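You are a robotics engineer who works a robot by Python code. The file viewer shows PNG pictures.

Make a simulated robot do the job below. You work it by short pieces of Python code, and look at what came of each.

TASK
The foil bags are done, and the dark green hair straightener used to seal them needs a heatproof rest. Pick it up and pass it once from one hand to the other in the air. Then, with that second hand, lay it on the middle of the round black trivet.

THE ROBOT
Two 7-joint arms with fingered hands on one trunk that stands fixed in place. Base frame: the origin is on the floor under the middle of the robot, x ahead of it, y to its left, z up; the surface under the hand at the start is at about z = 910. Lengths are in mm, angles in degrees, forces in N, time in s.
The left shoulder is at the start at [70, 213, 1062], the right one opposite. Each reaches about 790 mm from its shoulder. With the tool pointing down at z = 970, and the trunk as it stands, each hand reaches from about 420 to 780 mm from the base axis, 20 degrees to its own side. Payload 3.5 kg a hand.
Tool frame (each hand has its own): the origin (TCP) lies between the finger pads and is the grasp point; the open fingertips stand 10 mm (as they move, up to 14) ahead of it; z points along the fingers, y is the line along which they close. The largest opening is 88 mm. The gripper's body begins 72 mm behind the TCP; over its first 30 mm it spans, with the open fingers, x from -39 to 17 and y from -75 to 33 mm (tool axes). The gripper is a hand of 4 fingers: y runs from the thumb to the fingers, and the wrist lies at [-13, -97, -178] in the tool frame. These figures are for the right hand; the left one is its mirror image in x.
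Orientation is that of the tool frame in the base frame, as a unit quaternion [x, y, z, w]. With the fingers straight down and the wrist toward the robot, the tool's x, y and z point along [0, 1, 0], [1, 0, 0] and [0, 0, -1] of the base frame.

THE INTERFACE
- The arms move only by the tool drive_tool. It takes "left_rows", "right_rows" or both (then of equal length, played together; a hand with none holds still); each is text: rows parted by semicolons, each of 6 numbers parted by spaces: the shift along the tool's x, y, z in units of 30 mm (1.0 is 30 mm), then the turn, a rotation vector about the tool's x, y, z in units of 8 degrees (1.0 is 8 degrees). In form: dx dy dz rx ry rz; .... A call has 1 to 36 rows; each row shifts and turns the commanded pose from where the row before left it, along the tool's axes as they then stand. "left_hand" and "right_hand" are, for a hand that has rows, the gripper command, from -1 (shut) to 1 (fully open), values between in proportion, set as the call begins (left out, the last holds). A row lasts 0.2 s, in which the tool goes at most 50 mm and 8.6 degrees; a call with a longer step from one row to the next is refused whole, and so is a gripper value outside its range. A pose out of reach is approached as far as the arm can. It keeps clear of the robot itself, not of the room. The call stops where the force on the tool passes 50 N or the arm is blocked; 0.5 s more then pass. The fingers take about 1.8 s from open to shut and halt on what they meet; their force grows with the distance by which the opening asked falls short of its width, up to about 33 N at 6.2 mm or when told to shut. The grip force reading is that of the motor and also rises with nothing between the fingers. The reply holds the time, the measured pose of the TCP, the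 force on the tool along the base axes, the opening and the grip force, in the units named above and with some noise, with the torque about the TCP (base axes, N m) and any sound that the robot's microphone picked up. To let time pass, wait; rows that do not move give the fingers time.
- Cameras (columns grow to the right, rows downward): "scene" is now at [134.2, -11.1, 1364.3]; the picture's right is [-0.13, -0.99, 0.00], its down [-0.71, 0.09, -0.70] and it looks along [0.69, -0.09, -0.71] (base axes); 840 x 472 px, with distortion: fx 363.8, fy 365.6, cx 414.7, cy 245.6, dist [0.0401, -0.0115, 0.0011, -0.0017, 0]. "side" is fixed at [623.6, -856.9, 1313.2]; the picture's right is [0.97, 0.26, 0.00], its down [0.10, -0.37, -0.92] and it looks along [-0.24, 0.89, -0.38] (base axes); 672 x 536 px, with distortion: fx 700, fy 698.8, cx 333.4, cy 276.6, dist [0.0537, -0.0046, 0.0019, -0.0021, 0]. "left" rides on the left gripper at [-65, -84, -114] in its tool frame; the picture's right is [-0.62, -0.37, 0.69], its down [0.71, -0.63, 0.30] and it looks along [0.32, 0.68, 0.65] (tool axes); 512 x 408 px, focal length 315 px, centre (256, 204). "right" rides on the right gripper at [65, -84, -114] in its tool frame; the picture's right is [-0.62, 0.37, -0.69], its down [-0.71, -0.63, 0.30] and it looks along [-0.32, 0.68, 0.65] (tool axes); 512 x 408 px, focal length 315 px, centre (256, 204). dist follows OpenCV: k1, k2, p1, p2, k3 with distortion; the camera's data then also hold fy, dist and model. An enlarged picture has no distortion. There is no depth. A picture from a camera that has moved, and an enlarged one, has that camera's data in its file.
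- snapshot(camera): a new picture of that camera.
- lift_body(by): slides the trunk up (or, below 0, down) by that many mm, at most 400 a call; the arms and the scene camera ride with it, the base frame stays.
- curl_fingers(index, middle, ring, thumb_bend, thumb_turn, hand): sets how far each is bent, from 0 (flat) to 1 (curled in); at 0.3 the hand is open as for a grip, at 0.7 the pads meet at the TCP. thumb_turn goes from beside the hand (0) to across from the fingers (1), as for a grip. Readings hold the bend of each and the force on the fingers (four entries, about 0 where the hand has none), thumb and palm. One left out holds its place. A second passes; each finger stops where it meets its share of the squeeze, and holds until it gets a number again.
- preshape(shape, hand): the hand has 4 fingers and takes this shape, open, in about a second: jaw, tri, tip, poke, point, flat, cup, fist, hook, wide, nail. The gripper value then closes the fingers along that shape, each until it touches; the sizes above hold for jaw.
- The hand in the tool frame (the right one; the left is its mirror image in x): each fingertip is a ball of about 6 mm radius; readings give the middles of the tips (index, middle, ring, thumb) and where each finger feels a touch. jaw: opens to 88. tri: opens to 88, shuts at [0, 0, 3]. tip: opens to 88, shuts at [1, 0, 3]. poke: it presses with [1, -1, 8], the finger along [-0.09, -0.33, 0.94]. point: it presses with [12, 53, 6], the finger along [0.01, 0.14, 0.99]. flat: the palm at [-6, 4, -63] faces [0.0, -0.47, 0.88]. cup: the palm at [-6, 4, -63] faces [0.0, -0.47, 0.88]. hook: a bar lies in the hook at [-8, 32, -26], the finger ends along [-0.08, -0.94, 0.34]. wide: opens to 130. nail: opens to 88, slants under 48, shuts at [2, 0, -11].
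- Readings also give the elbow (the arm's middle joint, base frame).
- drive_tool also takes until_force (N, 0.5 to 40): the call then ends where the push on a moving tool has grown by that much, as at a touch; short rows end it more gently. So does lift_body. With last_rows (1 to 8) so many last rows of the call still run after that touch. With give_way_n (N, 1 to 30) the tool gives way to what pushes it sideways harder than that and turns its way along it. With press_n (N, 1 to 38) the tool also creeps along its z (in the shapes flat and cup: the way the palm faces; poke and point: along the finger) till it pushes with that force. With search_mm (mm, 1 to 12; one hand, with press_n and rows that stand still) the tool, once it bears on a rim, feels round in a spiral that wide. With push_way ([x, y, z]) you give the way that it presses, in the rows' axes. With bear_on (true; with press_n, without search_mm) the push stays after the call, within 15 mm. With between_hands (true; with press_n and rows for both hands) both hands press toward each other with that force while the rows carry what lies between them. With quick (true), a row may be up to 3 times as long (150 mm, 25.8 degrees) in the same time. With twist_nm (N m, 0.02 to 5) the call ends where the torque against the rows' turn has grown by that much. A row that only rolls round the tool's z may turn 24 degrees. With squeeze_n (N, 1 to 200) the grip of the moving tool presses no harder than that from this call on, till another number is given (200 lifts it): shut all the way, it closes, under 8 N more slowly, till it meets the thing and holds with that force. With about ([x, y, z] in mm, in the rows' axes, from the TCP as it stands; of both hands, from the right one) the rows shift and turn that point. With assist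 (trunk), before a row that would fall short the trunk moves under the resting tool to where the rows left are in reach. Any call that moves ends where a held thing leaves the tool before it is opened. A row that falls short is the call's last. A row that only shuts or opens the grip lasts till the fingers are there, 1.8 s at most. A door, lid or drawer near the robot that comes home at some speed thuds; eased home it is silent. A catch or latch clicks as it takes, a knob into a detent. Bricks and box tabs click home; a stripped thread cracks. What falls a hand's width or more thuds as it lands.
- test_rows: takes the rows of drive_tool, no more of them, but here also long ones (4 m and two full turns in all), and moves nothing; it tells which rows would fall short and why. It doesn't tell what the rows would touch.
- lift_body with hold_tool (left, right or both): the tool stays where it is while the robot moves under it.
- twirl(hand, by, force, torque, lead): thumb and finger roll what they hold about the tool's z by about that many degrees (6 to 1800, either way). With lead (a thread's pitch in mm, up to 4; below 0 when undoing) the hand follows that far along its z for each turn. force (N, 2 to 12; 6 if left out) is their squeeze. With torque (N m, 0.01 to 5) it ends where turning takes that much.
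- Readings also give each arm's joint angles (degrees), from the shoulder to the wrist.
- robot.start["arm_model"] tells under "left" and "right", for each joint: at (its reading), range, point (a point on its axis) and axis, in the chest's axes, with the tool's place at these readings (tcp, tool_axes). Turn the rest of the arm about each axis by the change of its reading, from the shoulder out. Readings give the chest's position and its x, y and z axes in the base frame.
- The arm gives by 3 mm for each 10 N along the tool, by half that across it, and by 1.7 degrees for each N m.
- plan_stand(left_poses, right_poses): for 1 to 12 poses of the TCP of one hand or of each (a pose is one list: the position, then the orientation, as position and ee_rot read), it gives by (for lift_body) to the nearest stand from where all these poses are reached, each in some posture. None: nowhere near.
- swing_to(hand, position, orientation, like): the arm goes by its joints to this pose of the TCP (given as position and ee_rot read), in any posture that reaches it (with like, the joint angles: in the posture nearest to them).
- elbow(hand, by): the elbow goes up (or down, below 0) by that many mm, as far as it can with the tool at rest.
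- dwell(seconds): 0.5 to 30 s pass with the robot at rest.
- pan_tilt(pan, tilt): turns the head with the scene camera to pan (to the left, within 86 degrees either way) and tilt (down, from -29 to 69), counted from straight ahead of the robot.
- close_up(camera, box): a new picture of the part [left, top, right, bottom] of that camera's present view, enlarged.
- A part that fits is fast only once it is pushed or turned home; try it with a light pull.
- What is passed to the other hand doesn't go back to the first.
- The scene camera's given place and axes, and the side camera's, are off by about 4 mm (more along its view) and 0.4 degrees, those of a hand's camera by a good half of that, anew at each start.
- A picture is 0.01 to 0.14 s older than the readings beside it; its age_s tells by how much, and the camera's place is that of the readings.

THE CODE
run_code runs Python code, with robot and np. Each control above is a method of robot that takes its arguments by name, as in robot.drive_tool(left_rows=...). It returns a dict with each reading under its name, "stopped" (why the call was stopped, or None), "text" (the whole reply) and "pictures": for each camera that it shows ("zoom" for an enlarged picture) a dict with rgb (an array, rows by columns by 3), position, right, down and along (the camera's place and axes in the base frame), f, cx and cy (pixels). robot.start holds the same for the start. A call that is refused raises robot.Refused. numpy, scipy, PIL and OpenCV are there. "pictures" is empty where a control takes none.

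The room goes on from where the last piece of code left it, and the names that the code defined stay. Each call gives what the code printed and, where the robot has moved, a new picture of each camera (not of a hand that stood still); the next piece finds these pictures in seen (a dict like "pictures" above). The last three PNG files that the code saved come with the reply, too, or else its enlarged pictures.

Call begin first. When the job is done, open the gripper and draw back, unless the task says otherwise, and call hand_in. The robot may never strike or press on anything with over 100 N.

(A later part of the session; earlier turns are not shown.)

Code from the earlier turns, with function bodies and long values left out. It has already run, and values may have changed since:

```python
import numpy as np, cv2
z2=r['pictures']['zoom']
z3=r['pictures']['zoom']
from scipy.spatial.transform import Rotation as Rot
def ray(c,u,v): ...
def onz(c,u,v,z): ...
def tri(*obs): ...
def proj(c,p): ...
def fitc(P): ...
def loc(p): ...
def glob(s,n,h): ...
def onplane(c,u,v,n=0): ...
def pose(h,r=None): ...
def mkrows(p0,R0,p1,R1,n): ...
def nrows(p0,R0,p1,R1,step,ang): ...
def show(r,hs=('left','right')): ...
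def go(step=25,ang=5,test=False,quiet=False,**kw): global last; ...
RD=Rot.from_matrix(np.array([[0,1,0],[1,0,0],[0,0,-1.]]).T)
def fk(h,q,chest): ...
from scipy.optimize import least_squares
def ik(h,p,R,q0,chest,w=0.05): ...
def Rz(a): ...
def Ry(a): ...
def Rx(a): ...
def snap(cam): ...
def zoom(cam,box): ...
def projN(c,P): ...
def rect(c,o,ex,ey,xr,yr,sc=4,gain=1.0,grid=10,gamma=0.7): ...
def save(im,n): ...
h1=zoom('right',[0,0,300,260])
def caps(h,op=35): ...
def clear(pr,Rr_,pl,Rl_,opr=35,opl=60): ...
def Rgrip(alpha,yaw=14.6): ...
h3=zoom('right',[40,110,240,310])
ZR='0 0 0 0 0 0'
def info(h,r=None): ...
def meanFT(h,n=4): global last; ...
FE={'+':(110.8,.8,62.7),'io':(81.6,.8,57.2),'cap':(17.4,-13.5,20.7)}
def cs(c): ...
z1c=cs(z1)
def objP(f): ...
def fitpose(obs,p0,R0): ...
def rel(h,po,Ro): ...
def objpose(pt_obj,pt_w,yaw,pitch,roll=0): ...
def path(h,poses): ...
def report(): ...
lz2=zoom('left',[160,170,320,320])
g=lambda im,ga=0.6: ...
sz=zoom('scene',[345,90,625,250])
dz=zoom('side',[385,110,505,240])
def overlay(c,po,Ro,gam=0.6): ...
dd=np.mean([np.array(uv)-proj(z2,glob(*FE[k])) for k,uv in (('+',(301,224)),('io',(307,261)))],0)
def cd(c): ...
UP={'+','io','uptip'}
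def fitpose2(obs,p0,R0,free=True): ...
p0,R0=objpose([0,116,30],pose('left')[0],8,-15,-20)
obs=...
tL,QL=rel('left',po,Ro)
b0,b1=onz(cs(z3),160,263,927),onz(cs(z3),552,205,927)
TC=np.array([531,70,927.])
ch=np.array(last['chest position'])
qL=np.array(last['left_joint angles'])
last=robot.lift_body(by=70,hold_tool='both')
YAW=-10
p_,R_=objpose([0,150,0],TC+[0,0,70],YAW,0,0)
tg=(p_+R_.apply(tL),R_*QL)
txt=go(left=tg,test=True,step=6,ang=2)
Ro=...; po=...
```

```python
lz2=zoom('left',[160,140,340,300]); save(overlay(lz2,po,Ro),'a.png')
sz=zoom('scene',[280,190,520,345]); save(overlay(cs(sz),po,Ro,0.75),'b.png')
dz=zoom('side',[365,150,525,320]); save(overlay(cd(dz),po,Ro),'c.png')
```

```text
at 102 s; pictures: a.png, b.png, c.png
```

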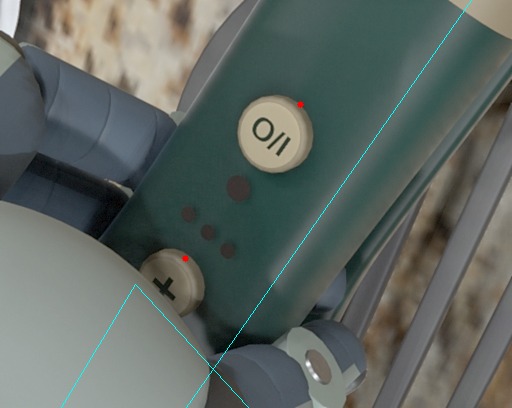

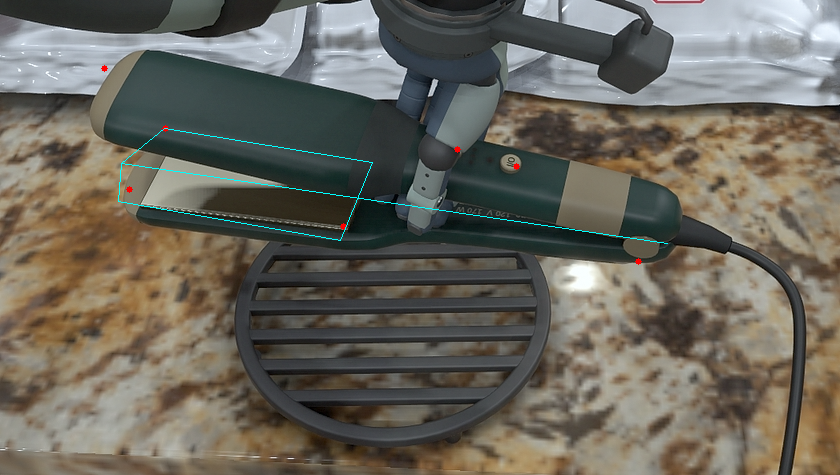

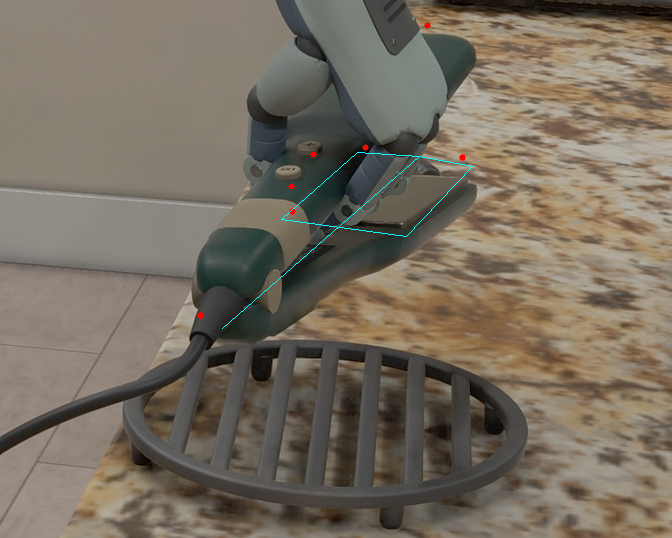

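```python
FE['cap2']=(17.4,15.1,20.7);FE['c4']=(164.5,24.6,19.5)
obs=[(lz2,'+',164,287,2),(lz2,'io',272,134,2),(cs(sz),'io',510,161,1),(cs(sz),'cap',641,246,1),(cs(sz),'c2',350,226,1),(cs(sz),'c1',142,205,1),(cs(sz),'c3',166,157,1),(cd(dz),'+',310,146,1),(cd(dz),'io',288,170,1),(cd(dz),'cap2',274,291,1),(cd(dz),'c4',403,224,1),(cd(dz),'c3',469,177,1)]
po,Ro=fitpose2(obs,po,Ro);report()
tL,QL=rel('left',po,Ro);print(tL,(QL*RD.inv()).as_euler('ZXY',degrees=True))
print('tips',[tL+QL.apply(x) for x in last['left_fingertips']])
rimS=[(236,320),(248,268),(262,385),(310,425),(390,445),(470,430),(525,385),(551,315),(540,268)]
rimD=[(123,412),(160,462),(240,494),(340,507),(440,497),(505,467),(527,433),(490,382),(410,352),(310,341)]
for z in (924,927,930,933): print(z,fitc([onz(cs(sz),u,v,z) for u,v in rimS]),fitc([onz(cd(dz),u,v,z) for u,v in rimD]))
p_,R_=objpose([0.8,150,0],TC+[0,0,25],YAW,0,0)
tg=(p_+R_.apply(tL),R_*QL)
txt=go(left=tg,test=True,step=4,ang=1);print(txt)
if txt.startswith('every'):
    r=go(left=tg,step=4,ang=1,until_force=4)
    po,Ro=p_,R_
    lz2=zoom('left',[160,140,340,300]); save(overlay(lz2,po,Ro),'a.png')
    sz=zoom('scene',[290,205,510,350]); save(overlay(cs(sz),po,Ro,0.75),'b.png')
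    dz=zoom('side',[365,170,525,330]); save(overlay(cd(dz),po,Ro),'c.png')
```

```text
res [1.5 0.1 1.3 1.4 2.8 2.3 8.1 1.4 1.5 1.  2.1 4.3 0. ] hinge -0.08858334701733338
[ 506.8  -80.  1011.6] [-9.9 -5.6 -3.4] tip [557.  208.9 988.8]
[-13.9 125.   26.6] [-5.2 15.3 32.2]
tips [array([-10.5, 121.8,  22.3]), array([-17.6, 131.7,  34.3]), array([ -6.6, 147.3,  31.3]), array([-21.9, 124. ,  31.9])]
924 (array([534.7,  69.6]), np.float64(90.25341376662699), np.float64(1.666078927162386)) (array([530.2,  79.2]), np.float64(94.42026526084085), np.float64(2.6012380954809986))
927 (array([532.3,  69.2]), np.float64(89.72209461180061), np.float64(1.6562707702129027)) (array([530.9,  72. ]), np.float64(93.69246259953859), np.float64(2.581187442123564))
930 (array([530. ,  68.8]), np.float64(89.19077545697392), np.float64(1.646462613263387)) (array([531.6,  64.8]), np.float64(92.96465993824057), np.float64(2.561136788765895))
933 (array([527.6,  68.4]), np.float64(88.65945630214539), np.float64(1.6366544563139003)) (array([532.4,  57.6]), np.float64(92.23685727694706), np.float64(2.541086135407878))
every row is in reach
left fingertips at the last pose, as now bent (base frame): [[514.0, 43.0, 975.0], [509.0, 54.0, 987.0], [522.0, 68.0, 984.0], [504.0, 48.0, 984.0]]
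t 104.8 stopped None
left [510.9  47.5 977.8] [0.735, 0.605, -0.066, -0.299] F [0.1, 0.7, -0.3] M [-0.05, 0.03, -0.03] open 7.2 grip 32.6 ff [20.6, 3.7, 5.0, 0.0, 30.7, 0.0] q [134.3, -16.3, 30.1, 75.4, 43.3, -48.8, -19.3]
at 105 s; pictures: scene, left, side, a.png, b.png, c.png
```

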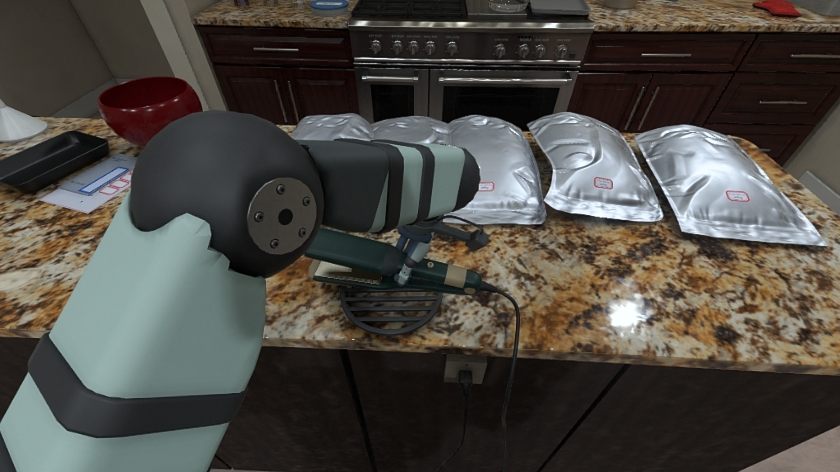

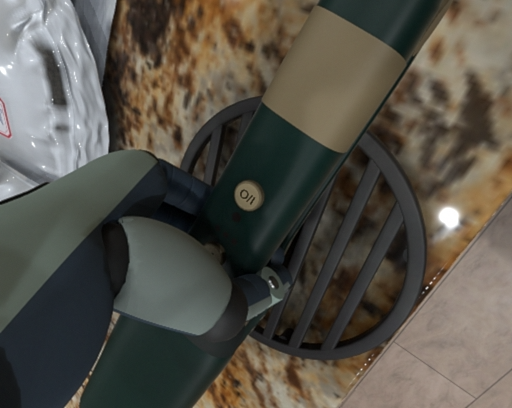

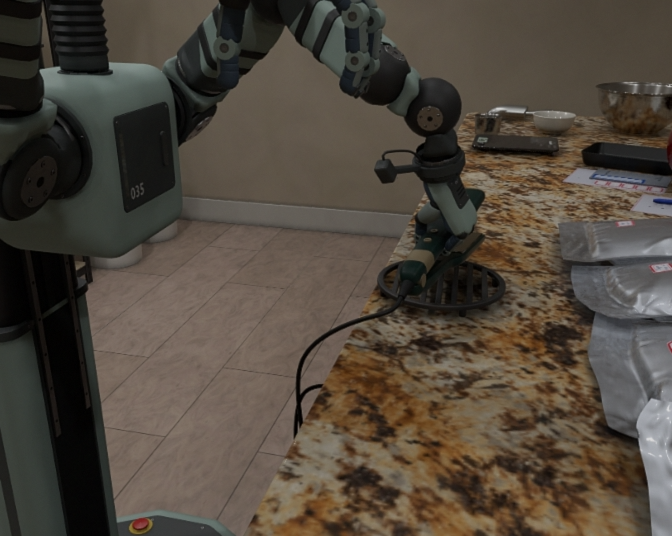

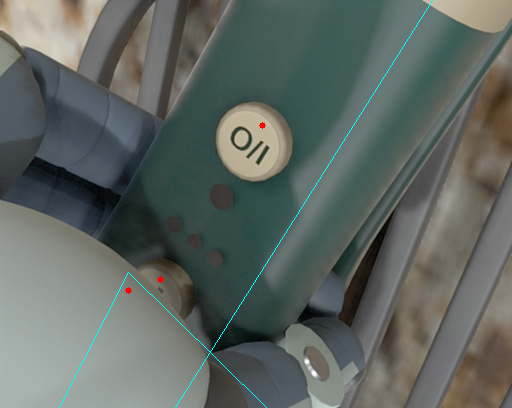

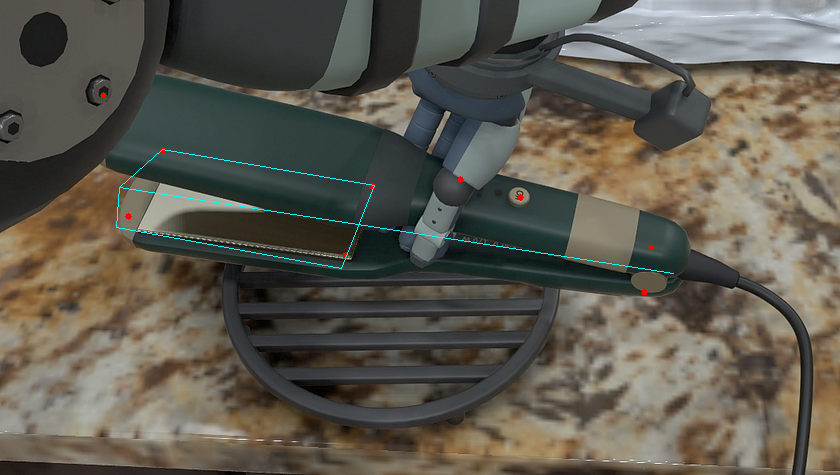

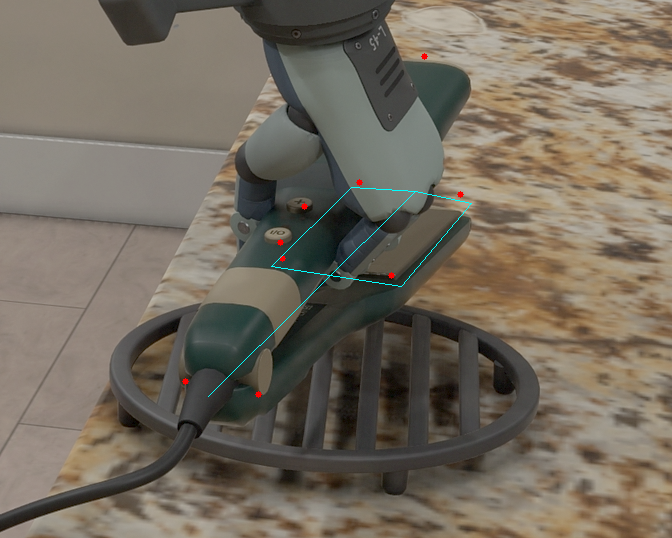

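```python
p,R=pose('left')
r=go(left=(p+[0,0,-26],R),step=2,until_force=2.5)
print(meanFT('left',2));info('left')
p,R=pose('left');Ro=R*QL.inv();po=p-Ro.apply(tL)
lz2=zoom('left',[160,140,340,300]); save(overlay(lz2,po,Ro),'a.png')
sz=zoom('scene',[290,215,510,350]); save(overlay(cs(sz),po,Ro,0.75),'b.png')
dz=zoom('side',[365,180,525,330]); save(overlay(cd(dz),po,Ro),'c.png')
```

```text
t 108.2 stopped stopped in row 13 (left hand): the force on the tool changed by as much as was asked; the commanded pose now lies on the row's line, as far along as the tool got
left [511.3  46.5 955.5] [0.734, 0.606, -0.065, -0.3] F [-0.3, 0.0, 1.8] M [0.07, 0.07, 0.08] open 7.3 grip 26.4 ff [16.5, 3.4, 3.3, 0.1, 23.6, 0.0] q [131.6, -16.6, 29.8, 75.7, 42.8, -46.0, -17.9]
([-1.12, -0.87, 0.2], [0.04, 0.085, 0.015])
left_position [512.5, 47.7, 955.6]
left_ee_rot [0.734, 0.606, -0.066, -0.3]
left_wrist_force [-0.6, -0.1, -0.2]
left_mean force [-1.24, -1.06, -0.03]
left_moment [0.03, 0.09, 0.04]
left_opening 7.2
left_grip_force 22.9
left_bend [0.71, 0.76, 0.72, 0.63, 1.0]
left_finger forces [16.4, 3.3, 2.9, 0.0, 22.2, 0.0]
left_fingertips [[-4.4, 3.6, 0.6], [8.1, -6.7, -2.6], [22.5, 2.8, -2.0], [0.1, -9.3, -0.7]]
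left_touch [[-6.8, 17.9, -34.0], [9.7, 17.6, -32.4], [28.5, 22.2, -35.7], [0.1, -16.3, -19.9]]
left_joint angles [131.7, -16.4, 29.9, 76.0, 42.7, -45.9, -18.0]
stopped None []
at 109 s; pictures: scene, left, side, a.png, b.png, c.png
```

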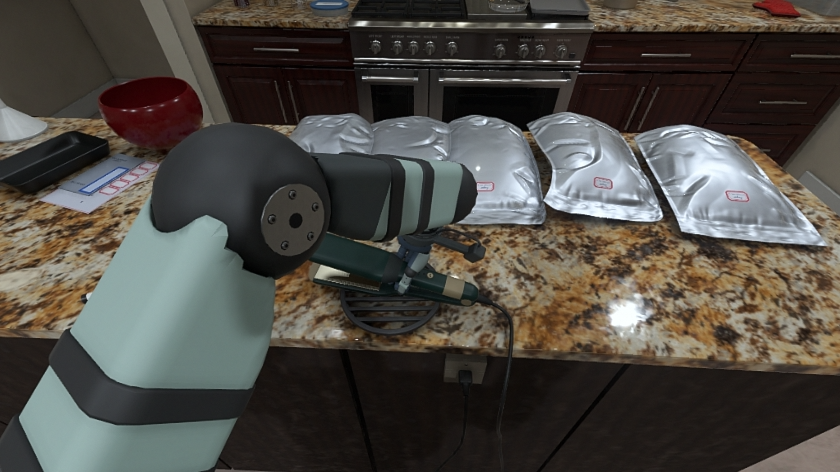

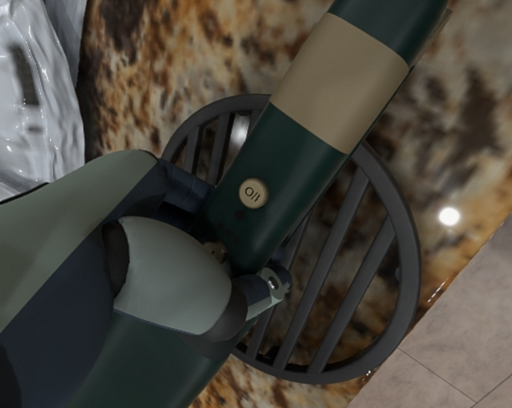

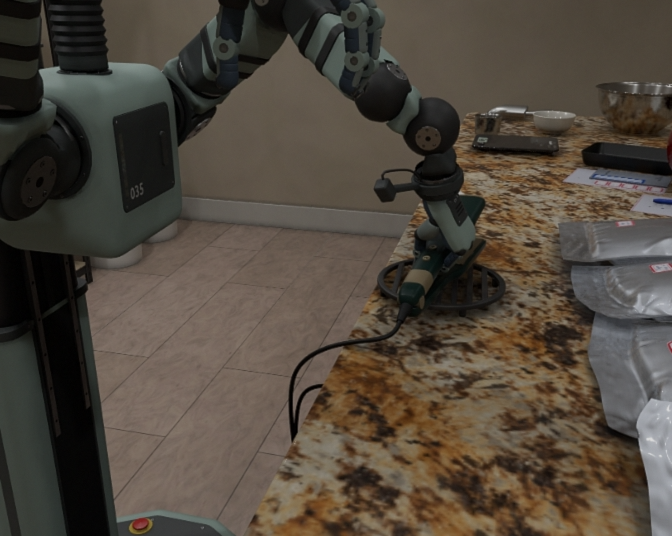

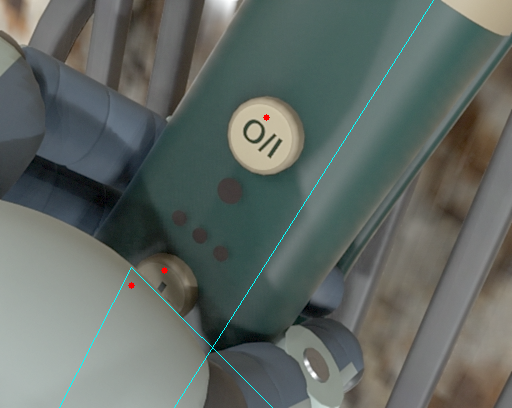

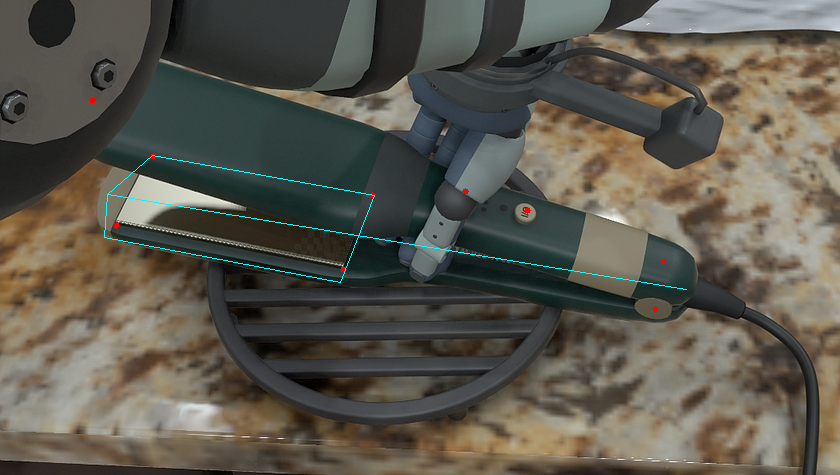

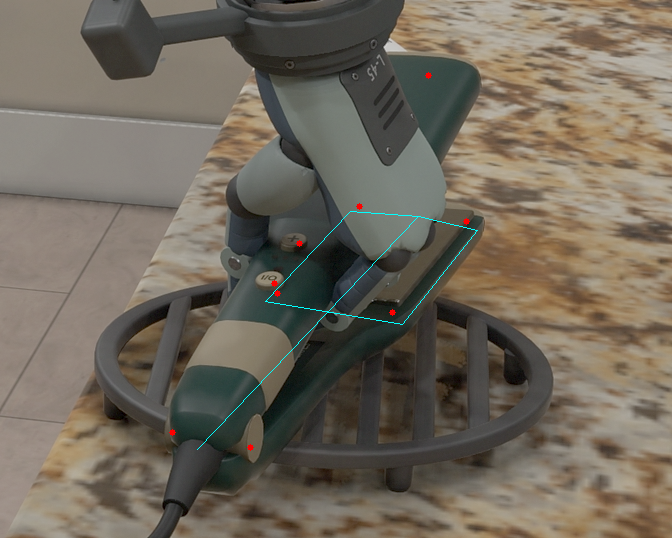

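```python
obs=[(lz2,'+',162,286,2),(lz2,'io',265,135,2),(cs(sz),'io',525,213,1),(cs(sz),'cap',653,307,1),(cs(sz),'c2',345,264,1),(cs(sz),'c1',117,222,1),(cd(dz),'+',293,240,1),(cd(dz),'io',269,278,1),(cd(dz),'cap2',254,437,1),(cd(dz),'c4',398,301,1),(cd(dz),'c3',473,209,1)]
po,Ro=fitpose2(obs,po,Ro);report()
tL,QL=rel('left',po,Ro);print(tL,(QL*RD.inv()).as_euler('ZXY',degrees=True))
print('tips',[tL+QL.apply(x) for x in last['left_fingertips']])
print('touch',[tL+QL.apply(x) for x in last['left_touch']])
for s in (60,150,240): print(s,po+Ro.apply([0.8,s,0]))
```

```text
res [1.3 0.6 1.2 0.9 0.9 0.9 0.9 0.6 0.5 0.  0.5 0. ] hinge -0.5946371944096952
[506.9 -77.4 930.6] [-10.4   0.5  -4.8] tip [559.4 211.8 939.2]
[-15.  124.3  25.3] [-6.3 14.5 37.5]
tips [array([-13. , 120.5,  21.6]), array([-18. , 131. ,  33.2]), array([ -9.2, 145.6,  30.8]), array([-22.1, 123.6,  31.3])]
touch [array([ 18.5, 109.9,  39.1]), array([ 19.1, 126.2,  42.2]), array([ 26.7, 143.7,  46.7]), array([-16.5, 118.1,  50.2])]
60 [518.5 -18.6 931.2]
150 [534.8  70.  932. ]
240 [551.  158.5 932.8]
at 109 s; pictures: none, as the robot has not moved
```

```python
p_,R_=objpose([0.8,150,0],[530,70,937],-10.4,0.5,0.5)
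tg=(p_+R_.apply(tL),R_*QL)
txt=go(left=tg,test=True,step=2,ang=1);print(txt)
if txt.startswith('every'):
    r=go(left=tg,step=2,ang=1,until_force=4)
    p,R=pose('left')
    r=go(left=(p+[0,0,-11],R),step=1,until_force=2.5)
    print(meanFT('left',2));info('left')
    p,R=pose('left');Ro=R*QL.inv();po=p-Ro.apply(tL);report()
    lz2=zoom('left',[160,140,340,300]); save(overlay(lz2,po,Ro),'a.png')
    sz=zoom('scene',[290,215,510,350]); save(overlay(cs(sz),po,Ro,0.75),'b.png')
    dz=zoom('side',[365,180,525,330]); save(overlay(cd(dz),po,Ro),'c.png')
```

```text
every row is in reach
left fingertips at the last pose, as now bent (base frame): [[511.0, 44.0, 957.0], [508.0, 54.0, 970.0], [519.0, 68.0, 967.0], [502.0, 48.0, 967.0]]
t 111.1 stopped None
left [509.4  47.7 960.7] [0.729, 0.592, -0.094, -0.331] F [-0.4, 0.2, 0.0] M [-0.05, 0.07, -0.01] open 7.9 grip 23.7 ff [12.5, 3.7, 4.2, 0.0, 21.4, 0.0] q [129.0, -18.3, 28.4, 69.0, 46.7, -53.9, -24.2]
t 113.2 stopped stopped in row 8 (left hand): the force on the tool changed by as much as was asked; the commanded pose now lies on the row's line, as far along as the tool got
left [509.4  47.6 955.9] [0.727, 0.594, -0.092, -0.332] F [-0.9, 1.2, 0.3] M [0.08, 0.07, 0.02] open 7.3 grip 27.8 ff [15.6, 2.6, 5.0, 0.0, 24.2, 0.0] q [128.3, -18.7, 28.1, 68.7, 46.6, -53.7, -23.9]
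([-0.1, 0.42, 0.15], [0.01, 0.0, -0.005])
left_position [509.1, 47.2, 956.0]
left_ee_rot [0.728, 0.593, -0.092, -0.331]
left_wrist_force [0.8, 0.2, 0.2]
left_mean force [-0.09, 0.71, 0.44]
left_moment [0.01, 0.0, 0.01]
left_opening 7.0
left_grip_force 23.0
left_bend [0.71, 0.75, 0.71, 0.64, 1.0]
left_finger forces [13.2, 2.0, 4.1, 0.0, 19.8, 0.0]
left_fingertips [[-4.8, 3.8, 0.4], [8.1, -6.7, -2.6], [24.2, 3.2, -2.1], [0.1, -8.4, 0.3]]
left_touch [[-7.2, 18.0, -34.7], [9.4, 18.0, -33.2], [27.7, 21.3, -35.2], [0.1, -15.7, -19.8]]
left_joint angles [128.5, -18.5, 28.3, 69.0, 46.6, -53.4, -23.8]
stopped None []
[501.3 -77.5 929.5] [-10.4   0.5   0.1] tip [554.6 211.5 938.3]
at 114 s; pictures: scene, left, side, a.png, b.png, c.png
```

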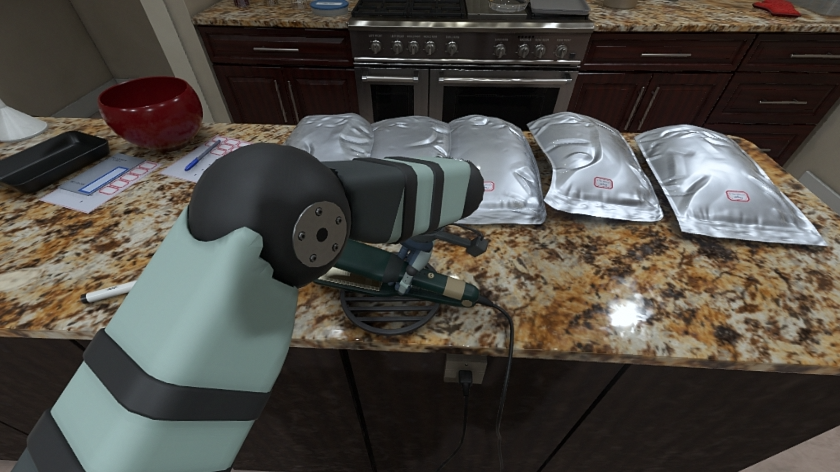

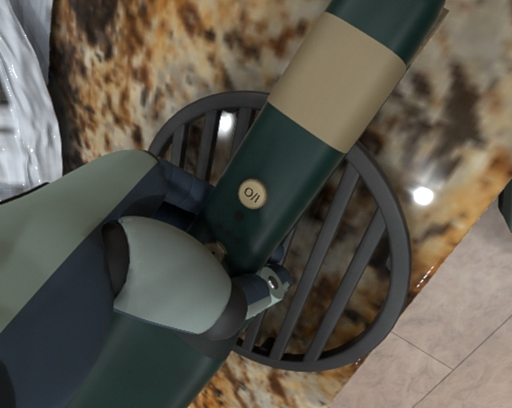

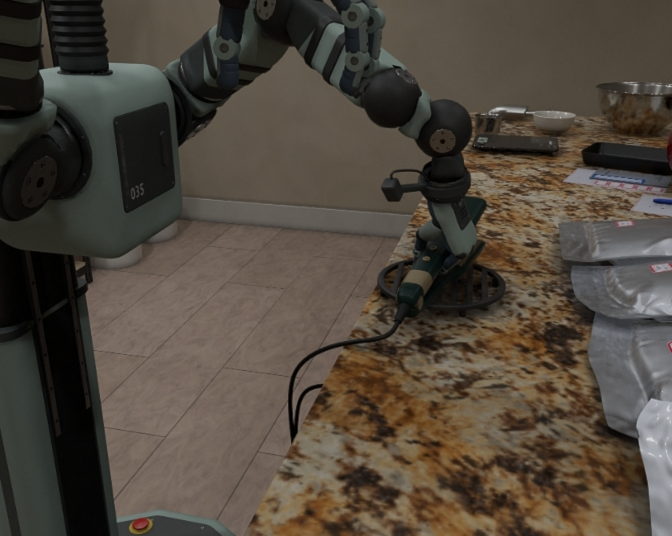

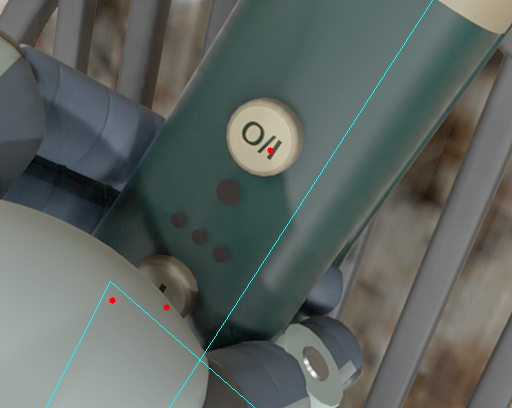

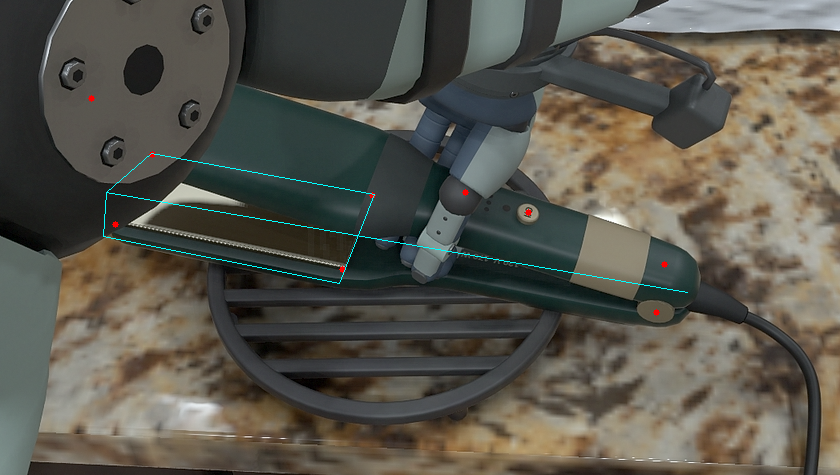

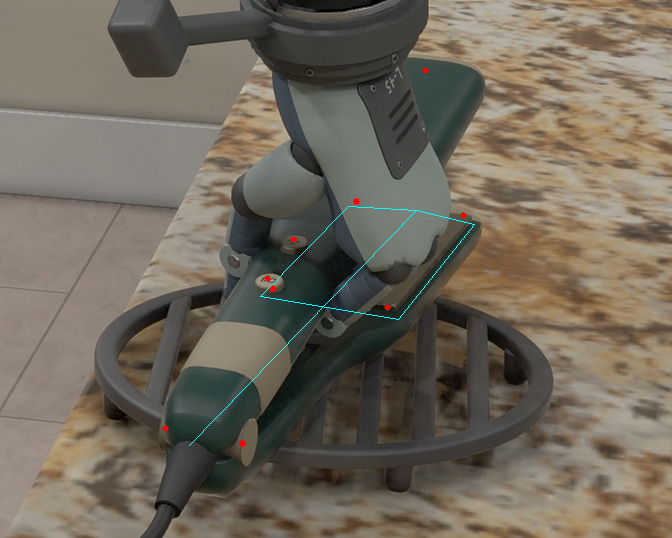

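```python
sd=snap('side')
pt=np.array([520,-420,1130.])
d=pt+[0,0,25]-sd['position'];d/=np.linalg.norm(d)   # tool x along the line of sight
y=np.cross([0,0,-1.],d);y/=np.linalg.norm(y)
Rc=Rot.from_matrix(np.c_[d,y,np.cross(d,y)])
print(Rc.as_matrix().round(2).tolist())
txt=go(right=(pt,Rc),test=True);print(txt)
ims=[];CAL={}
if txt.startswith('every'):
    r=go(right=(pt,Rc),quiet=True)
    for b in (0.3,0.45,0.55,0.63,0.71):
        last=robot.curl_fingers(index=b,middle=b,ring=b,thumb_bend=min(b,0.6),thumb_turn=1,hand='right')
        p,R=pose('right');M=R.as_matrix()
        u=proj(sd,p+R.apply([0,0,-35]))
        c=cd(zoom('side',[u[0]-115,max(0,u[1]-95),u[0]+115,u[1]+95]))
        ims.append(rect(c,p+R.apply([-25,0,0]),M[:,1],M[:,2],(-60,70),(-85,20),sc=4,gamma=0.6))
        CAL[b]=last['right_fingertips'];print(b,last['right_bend'],last['right_fingertips'])
    save(np.hstack(ims[:2]),'a.png');save(np.hstack(ims[2:4]),'b.png');save(ims[4],'c.png')
info('left')
```

```text
[[-0.22, 0.97, 0.08], [0.92, 0.23, -0.32], [-0.33, 0.0, -0.94]]
every row is in reach
right fingertips at the last pose, as now bent (base frame): [[559.0, -407.0, 1125.0], [562.0, -420.0, 1129.0], [566.0, -431.0, 1137.0], [480.0, -430.0, 1126.0]]
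0.3 [0.38, 0.31, 0.32, 0.33, 0.97] [[4.6, 41.1, 4.0], [-9.1, 49.5, 3.8], [-22.7, 47.5, -0.4], [0.2, -49.0, 1.0]]
0.45 [0.38, 0.43, 0.38, 0.4, 0.99] [[4.6, 41.1, 4.0], [-8.4, 35.7, 4.0], [-23.5, 40.7, 2.5], [-0.8, -39.3, 3.3]]
0.55 [0.51, 0.54, 0.49, 0.56, 1.0] [[6.2, 25.6, 4.1], [-9.5, 23.6, 3.4], [-23.9, 28.0, 1.4], [0.1, -24.8, 3.3]]
0.63 [0.63, 0.62, 0.61, 0.59, 1.0] [[4.8, 13.5, 2.9], [-9.9, 15.2, 2.7], [-22.7, 14.8, 1.5], [0.4, -18.3, 2.5]]
0.71 [0.68, 0.69, 0.69, 0.6, 1.0] [[4.8, 7.1, 3.4], [-9.8, 8.0, 2.9], [-23.5, 7.6, 0.3], [0.4, -18.3, 2.5]]
left_position [508.3, 46.7, 956.8]
left_ee_rot [0.728, 0.593, -0.092, -0.331]
left_wrist_force [-0.7, 0.2, 0.6]
left_mean force [-0.23, -0.55, -0.17]
left_moment [0.04, 0.07, -0.01]
left_opening 7.3
left_grip_force 23.0
left_bend [0.71, 0.75, 0.72, 0.63, 1.0]
left_finger forces [12.6, 1.8, 4.1, 0.0, 19.9, 0.0]
left_fingertips [[-4.8, 3.8, 0.4], [8.1, -6.7, -2.6], [23.9, 3.1, -1.7], [0.1, -8.4, 0.3]]
left_touch [[-6.8, 17.6, -34.4], [9.9, 18.4, -34.4], [27.1, 20.9, -34.8], [-0.3, -16.1, -20.2]]
left_joint angles [128.5, -18.6, 28.4, 69.0, 46.6, -53.4, -23.8]
stopped None []
at 123 s; pictures: scene, right, side, a.png, b.png, c.png
```

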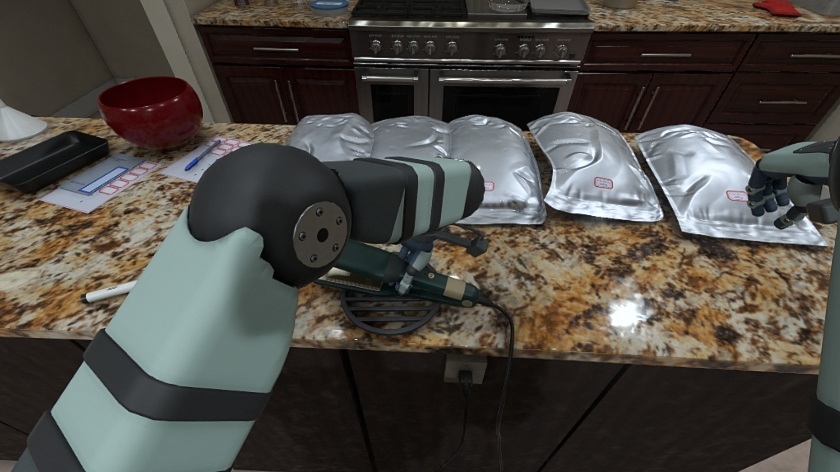

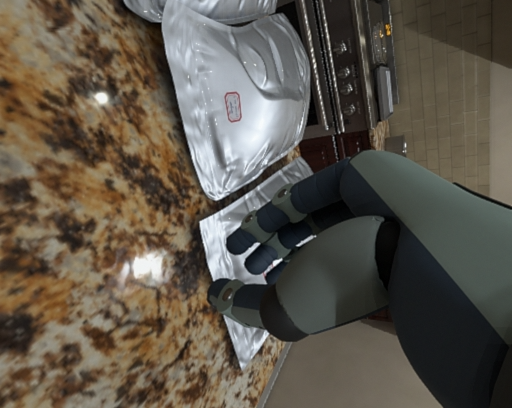

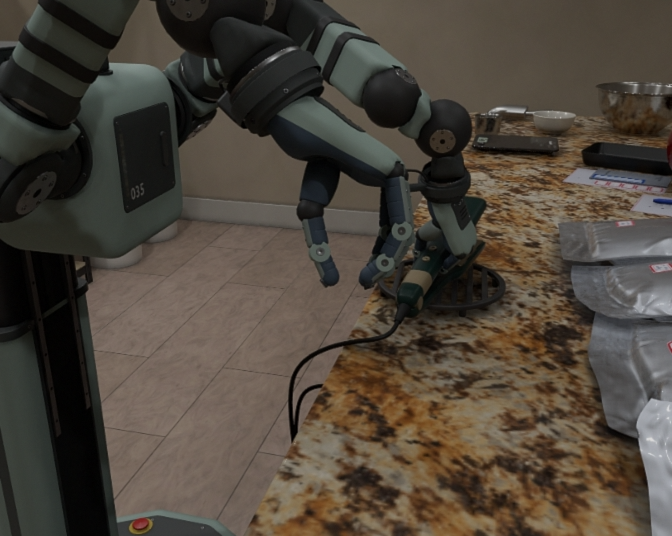

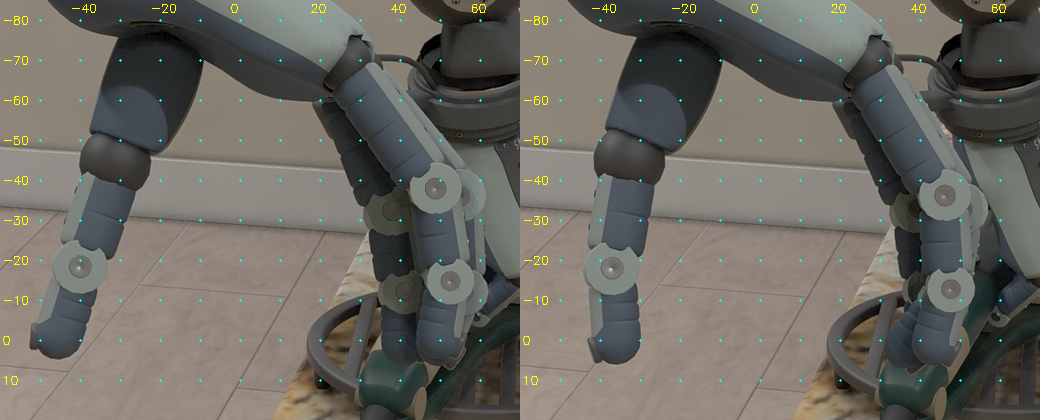

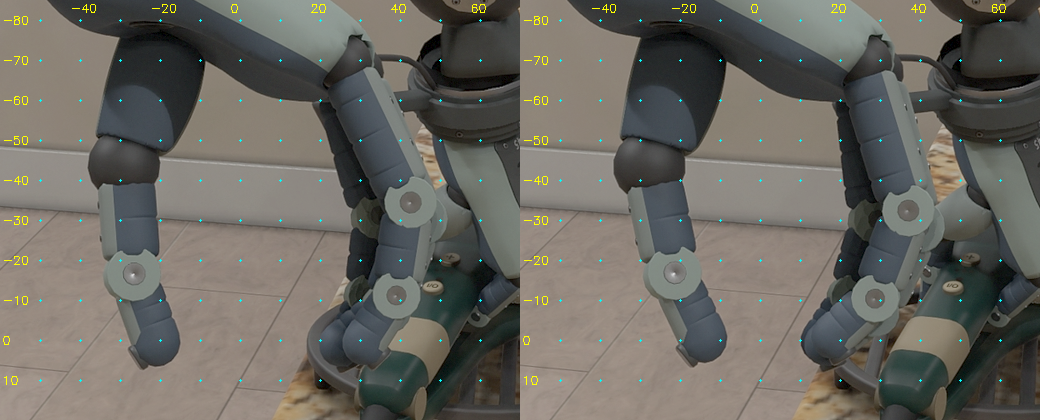

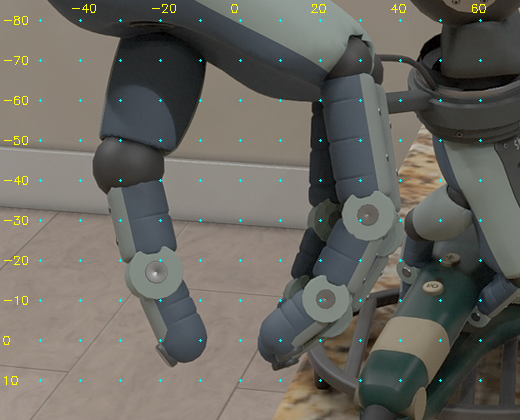

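```python
ty=[-7,4,7.6,14.8,28,40.7,49]
RING=dict(P=np.array([[22,-29],[27.5,-30],[29.5,-30],[34.5,-31],[40,-33],[43.5,-35],[46.5,-37]]),D=np.array([[6,-10],[15.5,-9.5],[19,-9.5],[26,-9.5],[36.5,-10],[45,-12],[51,-13.5]]))
IDX=dict(P=np.array([[18,-30],[21.5,-30],[23,-30],[26.5,-30],[32,-31],[37,-32],[41,-34]]),D=np.array([[4,-11],[13.5,-11],[16.5,-11],[22,-11],[31,-11],[40,-12],[46,-13]]))
def ip(T,y): return np.array([np.interp(y,ty,T[:,0]),np.interp(y,ty,T[:,1])])
def handpts(yi,ym,yr,yt):
    segs=[]
    for x0,x1,T,y,mc,off,zt in((-9,-5,IDX,yi,(21,-66),0,2),(9,9,RING,ym,(27,-70),np.array([2,2]),2),(28,23,RING,yr,(25.5,-68),0,0)):
        P=ip(T['P'],y)+off;D=ip(T['D'],y)+off
        pts=[np.r_[x0,mc],np.r_[x0*.5+x1*.5,P],np.r_[x0*.2+x1*.8,D],np.r_[x1,y,zt-max(0,(6-y))*.35]]
        segs+=[(pts[0],pts[1],6.5),(pts[1],pts[2],6),(pts[2],pts[3],5.8)]
    tt=[-49,-39,-25,-18,-8]
    Mc=np.array([-3,np.interp(yt,tt,[-33,-35,-32,-30,-28]),-44]);I=np.array([-1,np.interp(yt,tt,[-42.5,-39,-29,-23,-20]),-16])
    segs+=[(np.array([-5,-22,-68]),Mc,11),(Mc,I,6.5),(I,np.array([0,yt,2]),6)]
    P=np.array([a*(1-t)+b*t for a,b,r in segs for t in np.linspace(0,1,6)]);Rr=np.repeat([r for a,b,r in segs],6)
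    return P,Rr
def sdbox(u,v,hu,hv,rr=3):
    a=np.abs(u)-hu+rr;b=np.abs(v)-hv+rr
    return np.hypot(np.maximum(a,0),np.maximum(b,0))+np.minimum(np.maximum(a,b),0)-rr
def objdist(P):
    n,s,h=P[:,0]-0.8,P[:,1],P[:,2];w=np.interp(s,[128,140,160],[15.5,19,28.5]);he=42+(s-115)*.18
    return sdbox(n,h-(he+9.5),w,9.5,5),sdbox(n,h-9.5,w,9,4)
def clr(t,Q,ys):
    P,Rr=handpts(*ys);a,b=objdist(t+Q.apply(P));return a-Rr,b-Rr
p,R=pose('left')
obs=[(lz2,'+',162,287,2),(lz2,'io',263,135,2),(cs(sz),'io',528,213,1),(cs(sz),'cap',655,311,1),(cs(sz),'c2',344,266,1),(cd(dz),'+',293,241,1),(cd(dz),'io',269,282,1),(cd(dz),'cap2',247,443,1),(cd(dz),'c4',394,309,1)]
po,Ro=fitpose2(obs,po,Ro,True);report();print(po+Ro.apply([.8,150,0]))
tL,QL=rel('left',po,Ro);e0=(QL*RD.inv()).as_euler('ZXY',degrees=True);print(tL,e0)
a,b=clr(tL,QL,(3.8,-6.7,3.1,-8.4));print(a.reshape(-1,6).min(1),b.reshape(-1,6).min(1))
from scipy.optimize import minimize
plan=[];x=np.array([tL[0],tL[2],e0[2]])
for y,rl in ((9,None),(14,None),(19,None),(24,None),(30,None),(38,None),(49,None)):
    def cost(x_):
        Q=Rot.from_euler('ZXY',[e0[0],e0[1],x_[2]],degrees=True)*RD
        a,b=clr(np.array([x_[0],tL[1],x_[1]]),Q,(y,y,y,-y));d=np.r_[a,b]
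        return np.log(np.exp(-d/0.7).sum())*0.7+0.002*((x_-x)**2).sum()
    s=minimize(cost,x,method='Nelder-Mead',options=dict(initial_simplex=x+np.r_[np.zeros((1,3)),np.eye(3)*4]));x=s.x
    Q=Rot.from_euler('ZXY',[e0[0],e0[1],x[2]],degrees=True)*RD
    a,b=clr(np.array([x[0],tL[1],x[1]]),Q,(y,y,y,-y));print(y,x,a.reshape(-1,6).min(1),b.reshape(-1,6).min(1).min().round(1));plan.append((y,x.copy()))
```

```text
res [1.9 1.  1.4 1.3 0.8 2.  1.  1.4 0.1 0. ] hinge -0.40994259273078304
[502.8 -78.3 928.6] [-11.    0.8  -0.4] tip [558.6 210.3 938.8]
[532.1  68.8 930.8]
[-18.1 124.1  26.6] [-6.  14.1 38.1]
[-1.   1.4 10.9  3.1  4.6  7.   2.6  3.7 10.7  6.   0.7  4.1] [10.3  1.1 -1.1 10.7  5.4  5.6 15.3  6.4  6.6 46.8 28.2 11.8]
9 [-20.4  36.1  50.7] [ 0.9  1.8  8.4  9.4  9.5  9.7  4.2  4.8  7.  13.   1.3  1.8] 1.7
14 [-19.5  45.   61.7] [ 2.9  2.9  6.6 11.9 10.7  5.7  6.7  6.4  3.6 18.8  4.5  3.1] 2.9
19 [-12.9  49.2  62.2] [ 6.7  3.6  5.7 15.2 10.7  5.8 10.   6.3  3.9 23.8  9.   4.3] 3.5
24 [-4.  51.9 59.2] [15.3  6.7  6.4 22.9 12.8  7.  18.1  8.   5.  29.1 15.5  5.4] 5.4
30 [ 32.5 298.    6.3] [262.5 243.  229.7 265.4 242.5 230.8 268.  244.6 233.2 271.7 248.  230.2] 271.7
code41:36: RuntimeWarning: divide by zero encountered in log
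  return np.log(np.exp(-d/0.7).sum())*0.7+0.002*((x_-x)**2).sum()
scipy/optimize/_optimize.py:869: RuntimeWarning: invalid value encountered in subtract
  np.max(np.abs(fsim[0] - fsim[1:])) <= fatol):
38 [-158.6  608.3  -16.3] [593.4 574.  560.3 595.9 573.3 561.  598.2 575.3 563.1 598.4 574.7 556.7] 599.6
49 [-158.6  608.3  -16.3] [596.1 576.1 561.6 598.8 576.2 562.3 601.1 578.4 564.6 598.4 574.8 556.9] 599.8
at 123 s; pictures: none, as the robot has not moved
```

```python
def clr2(t,Q,ys):
    P,Rr=handpts(*ys)
    palm=np.array([[x,y,z] for x in (-8,8,25) for y,z in((-20,-85),(0,-73),(15,-70))]);P=np.r_[P,palm];Rr=np.r_[Rr,np.full(9,10.)]
    W=t+Q.apply(P);a,b=objdist(W)
    bt=np.min([np.linalg.norm(W-objP(FE[k])+[0,0,3],axis=1)-6 for k in('+','io')],axis=0)
    return a-Rr,b-Rr,bt-Rr
for rl in (38,):
  Q=Rot.from_euler('ZXY',[e0[0],e0[1],rl],degrees=True)*RD
  for dn,y,yt in ((0,4,-45),(3,4,-45),(6,4,-49),(10,4,-49),(15,4,-49),(20,4,-49),(25,4,-49),(25,10,-49),(25,16,-49),(25,24,-49),(25,35,-49),(25,49,-49)):
    best=max(((min(np.r_[clr2(np.array([tL[0]+dn,tL[1],h]),Q,(y,y-3,y,yt))].min(),8)-0.001*h,h) for h in np.arange(24,70,1.)))
    a,b,c=clr2(np.array([tL[0]+dn,tL[1],best[1]]),Q,(y,y-3,y,yt))
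    print(dn,y,'h',best[1],'upper f',a[:54].min().round(1),'thumb',a[54:72].min().round(1),'palm',a[72:].min().round(1),'lower',b.min().round(1),'button',c.min().round(1))
```

```text
0 4 h 27.0 upper f -1.2 thumb 11.2 palm 13.4 lower -0.8 button 10.6
3 4 h 29.0 upper f 0.4 thumb 12.2 palm 17.0 lower 0.4 button 10.9
6 4 h 30.0 upper f 1.4 thumb 12.1 palm 20.0 lower 1.1 button 9.8
10 4 h 31.0 upper f 2.6 thumb 11.6 palm 24.0 lower 2.1 button 8.9
15 4 h 33.0 upper f 3.5 thumb 10.4 palm 29.0 lower 4.1 button 9.5
20 4 h 33.0 upper f 5.0 thumb 7.7 palm 32.3 lower 4.1 button 9.1
25 4 h 33.0 upper f 5.0 thumb 4.8 palm 35.9 lower 4.1 button 6.6
25 10 h 38.0 upper f 4.3 thumb 9.3 palm 39.4 lower 5.0 button 11.0
25 16 h 41.0 upper f 5.4 thumb 11.9 palm 41.6 lower 5.5 button 13.5
25 24 h 45.0 upper f 8.5 thumb 15.2 palm 44.2 lower 8.2 button 16.9
25 35 h 37.0 upper f 25.5 thumb 8.3 palm 38.7 lower 8.3 button 10.2
25 49 h 37.0 upper f 36.8 thumb 8.3 palm 38.7 lower 18.2 button 10.2
at 123 s; pictures: none, as the robot has not moved
```

```python
last=robot.drive_tool(left_rows=';'.join([ZR]*5),left_hand=-1,squeeze_n=2)
info('left')
tg=([430,-250,1060.],Rz(60)*Ry(-15)*RD)
print('cam',tg[0]+tg[1].apply([65,-84,-114]))
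txt=go(right=tg,test=True);print(txt)
if txt.startswith('every'):
    r=go(right=tg,right_hand=1,squeeze_n=200)
info('left')
```

```text
left_position [509.5, 46.8, 956.8]
left_ee_rot [0.728, 0.593, -0.092, -0.332]
left_wrist_force [0.2, -0.3, 1.5]
left_mean force [-0.27, -0.06, 0.56]
left_moment [0.04, 0.01, 0.04]
left_opening 6.5
left_grip_force 2.8
left_bend [0.71, 0.72, 0.71, 0.62, 1.0]
left_finger forces [6.9, 0.0, 0.3, 0.0, 2.1, 0.0]
left_fingertips [[-4.9, 5.3, 2.2], [9.2, 0.1, 2.5], [22.9, 3.5, -0.8], [-0.2, -14.9, 1.6]]
left_touch [[-8.7, 11.1, 3.2], None, [28.3, 20.5, -34.8], [0.2, -17.1, -17.4]]
left_joint angles [128.6, -18.6, 28.3, 68.9, 46.6, -53.5, -23.8]
left joints allow a turn about the tool's z of [60.0, 0.0]
stopped None []
cam [ 318.4 -313.3 1148.4]
every row is in reach
right fingertips at the last pose, as now bent (base frame): [[429.0, -245.0, 1057.0], [441.0, -252.0, 1058.0], [453.0, -259.0, 1062.0], [423.0, -266.0, 1052.0]]
t 127.1 stopped None
right [ 431.4 -250.9 1060.4] [0.257, 0.958, 0.125, 0.034] F [0.1, -0.2, -0.2] M [0.01, 0.01, -0.04] open 85.1 grip 0.1 ff [0.1, 0.0, 0.0, 0.1, 0.0, 0.0] q [156.5, 11.4, -41.3, 114.6, -71.2, -27.2, -59.3]
left_position [509.3, 46.5, 956.6]
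left_ee_rot [0.728, 0.593, -0.092, -0.332]
left_wrist_force [-0.5, -0.3, 2.3]
left_moment [-0.01, 0.0, 0.0]
left_opening 6.4
left_grip_force 2.0
left_bend [0.71, 0.72, 0.71, 0.62, 1.0]
left_finger forces [4.7, 0.0, 0.8, 0.0, 1.9, 0.1]
left_fingertips [[-4.9, 5.3, 2.2], [9.2, 0.1, 2.5], [22.7, 3.6, 0.6], [-0.2, -14.9, 1.6]]
left_touch [[-8.8, 11.0, 3.7], None, [27.9, 18.7, -33.4], [0.0, -17.3, -18.8]]
left_joint angles [128.4, -18.5, 28.3, 68.8, 46.6, -53.5, -23.8]
stopped None []
at 127 s; pictures: scene, right, side
```

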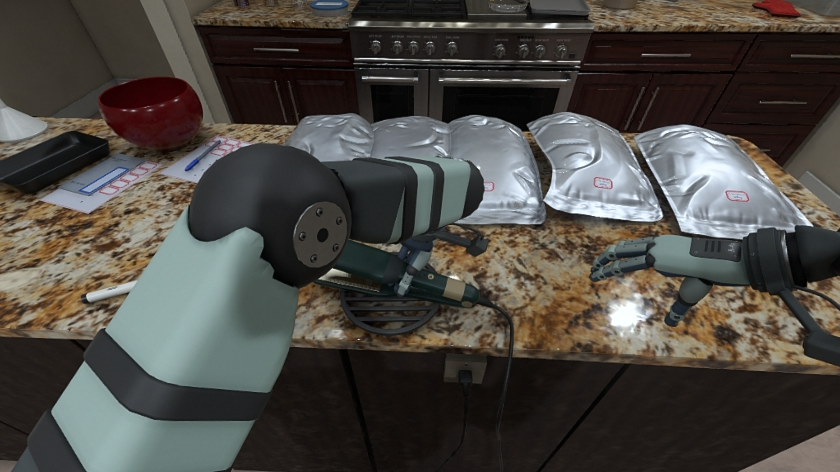

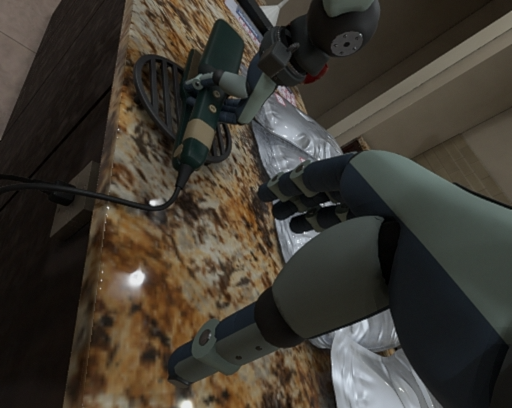

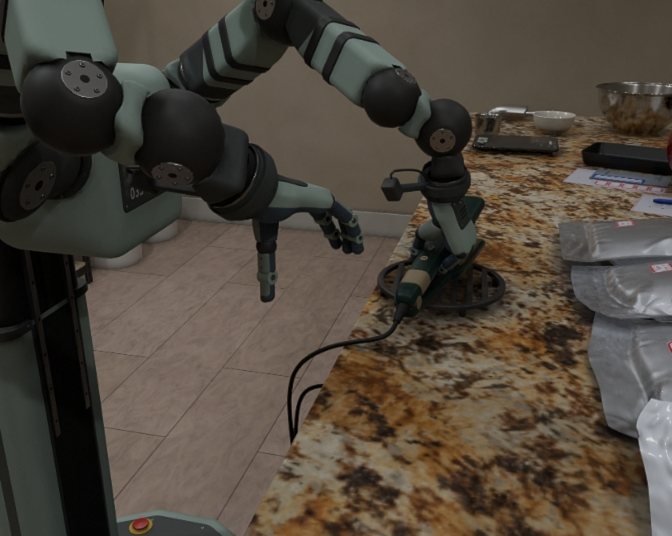

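```python
def views():
    global lz2,sz,dz,rz
    lz2=snap('left')
    sz=zoom('scene',[290,215,510,350]); save(overlay(cs(sz),po,Ro,0.75),'b.png')
    dz=zoom('side',[365,180,525,330]); save(overlay(cd(dz),po,Ro),'c.png')
    rz=zoom('right',[110,10,300,200]); save(np.rot90(g(rz['rgb']),1).copy(),'a.png')
def state():
    t,Q=rel('left',po,Ro);print('tcp',t,'tips',[t+Q.apply(x) for x in last['left_fingertips']],'ff',last['left_finger forces'],'F',last['left_wrist_force'],last['stopped'])
last=robot.curl_fingers(thumb_bend=0.25,hand='left');state()
last=robot.dwell(seconds=0.6);state();print(last['left_bend'])
t0,Q0=rel('left',po,Ro);R0=pose('left')[1]
def toobj(n,h,R=None,**kw): return go(left=(po+Ro.apply([n,t0[1],h]),R or R0),quiet=True,**kw)
toobj(t0[0]+3,t0[2]+2.5,step=1.5);state()
toobj(t0[0]+10,t0[2]+4.5,step=2,until_force=3);state()
views()
```

```text
tcp [-17.8 124.1  26.6] tips [array([-16.1, 120. ,  21.6]), array([-18.3, 133.6,  26.8]), array([-13. , 146.4,  29.5]), array([-41. , 125. ,  40.7])] ff [1.4, 0.0, 0.0, 0.0, 0.0, 0.0] F [-0.4, -1.0, -0.2] None
tcp [-17.7 124.1  26.6] tips [array([-16. , 120. ,  21.6]), array([-18.2, 133.6,  26.8]), array([-12.9, 146.4,  29.5]), array([-46.6, 126.5,  45.6])] ff [1.4, 0.1, 0.0, 0.1, 0.0, 0.1] F [0.7, -0.1, -0.1] None
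[0.71, 0.72, 0.71, 0.47, 1.0]
tcp [-13.7 124.   28.6] tips [array([-11. , 120.5,  23. ]), array([-14.2, 133.5,  28.9]), array([ -8.9, 146.3,  31.6]), array([-49.6, 126. ,  54.9])] ff [0.7, 0.0, 0.0, 0.0, 0.1, 0.0] F [0.1, -0.3, -0.8] None
tcp [ -8.6 125.5  31.7] tips [array([ -5.9, 122. ,  26. ]), array([ -9.1, 135. ,  31.9]), array([ -3.7, 147.8,  34.6]), array([-48.4, 127.4,  63.5])] ff [0.2, 0.1, 0.5, 0.0, 0.0, 0.0] F [-0.6, 1.0, -0.3] None
at 131 s; pictures: scene, left, side, b.png, c.png, a.png
```

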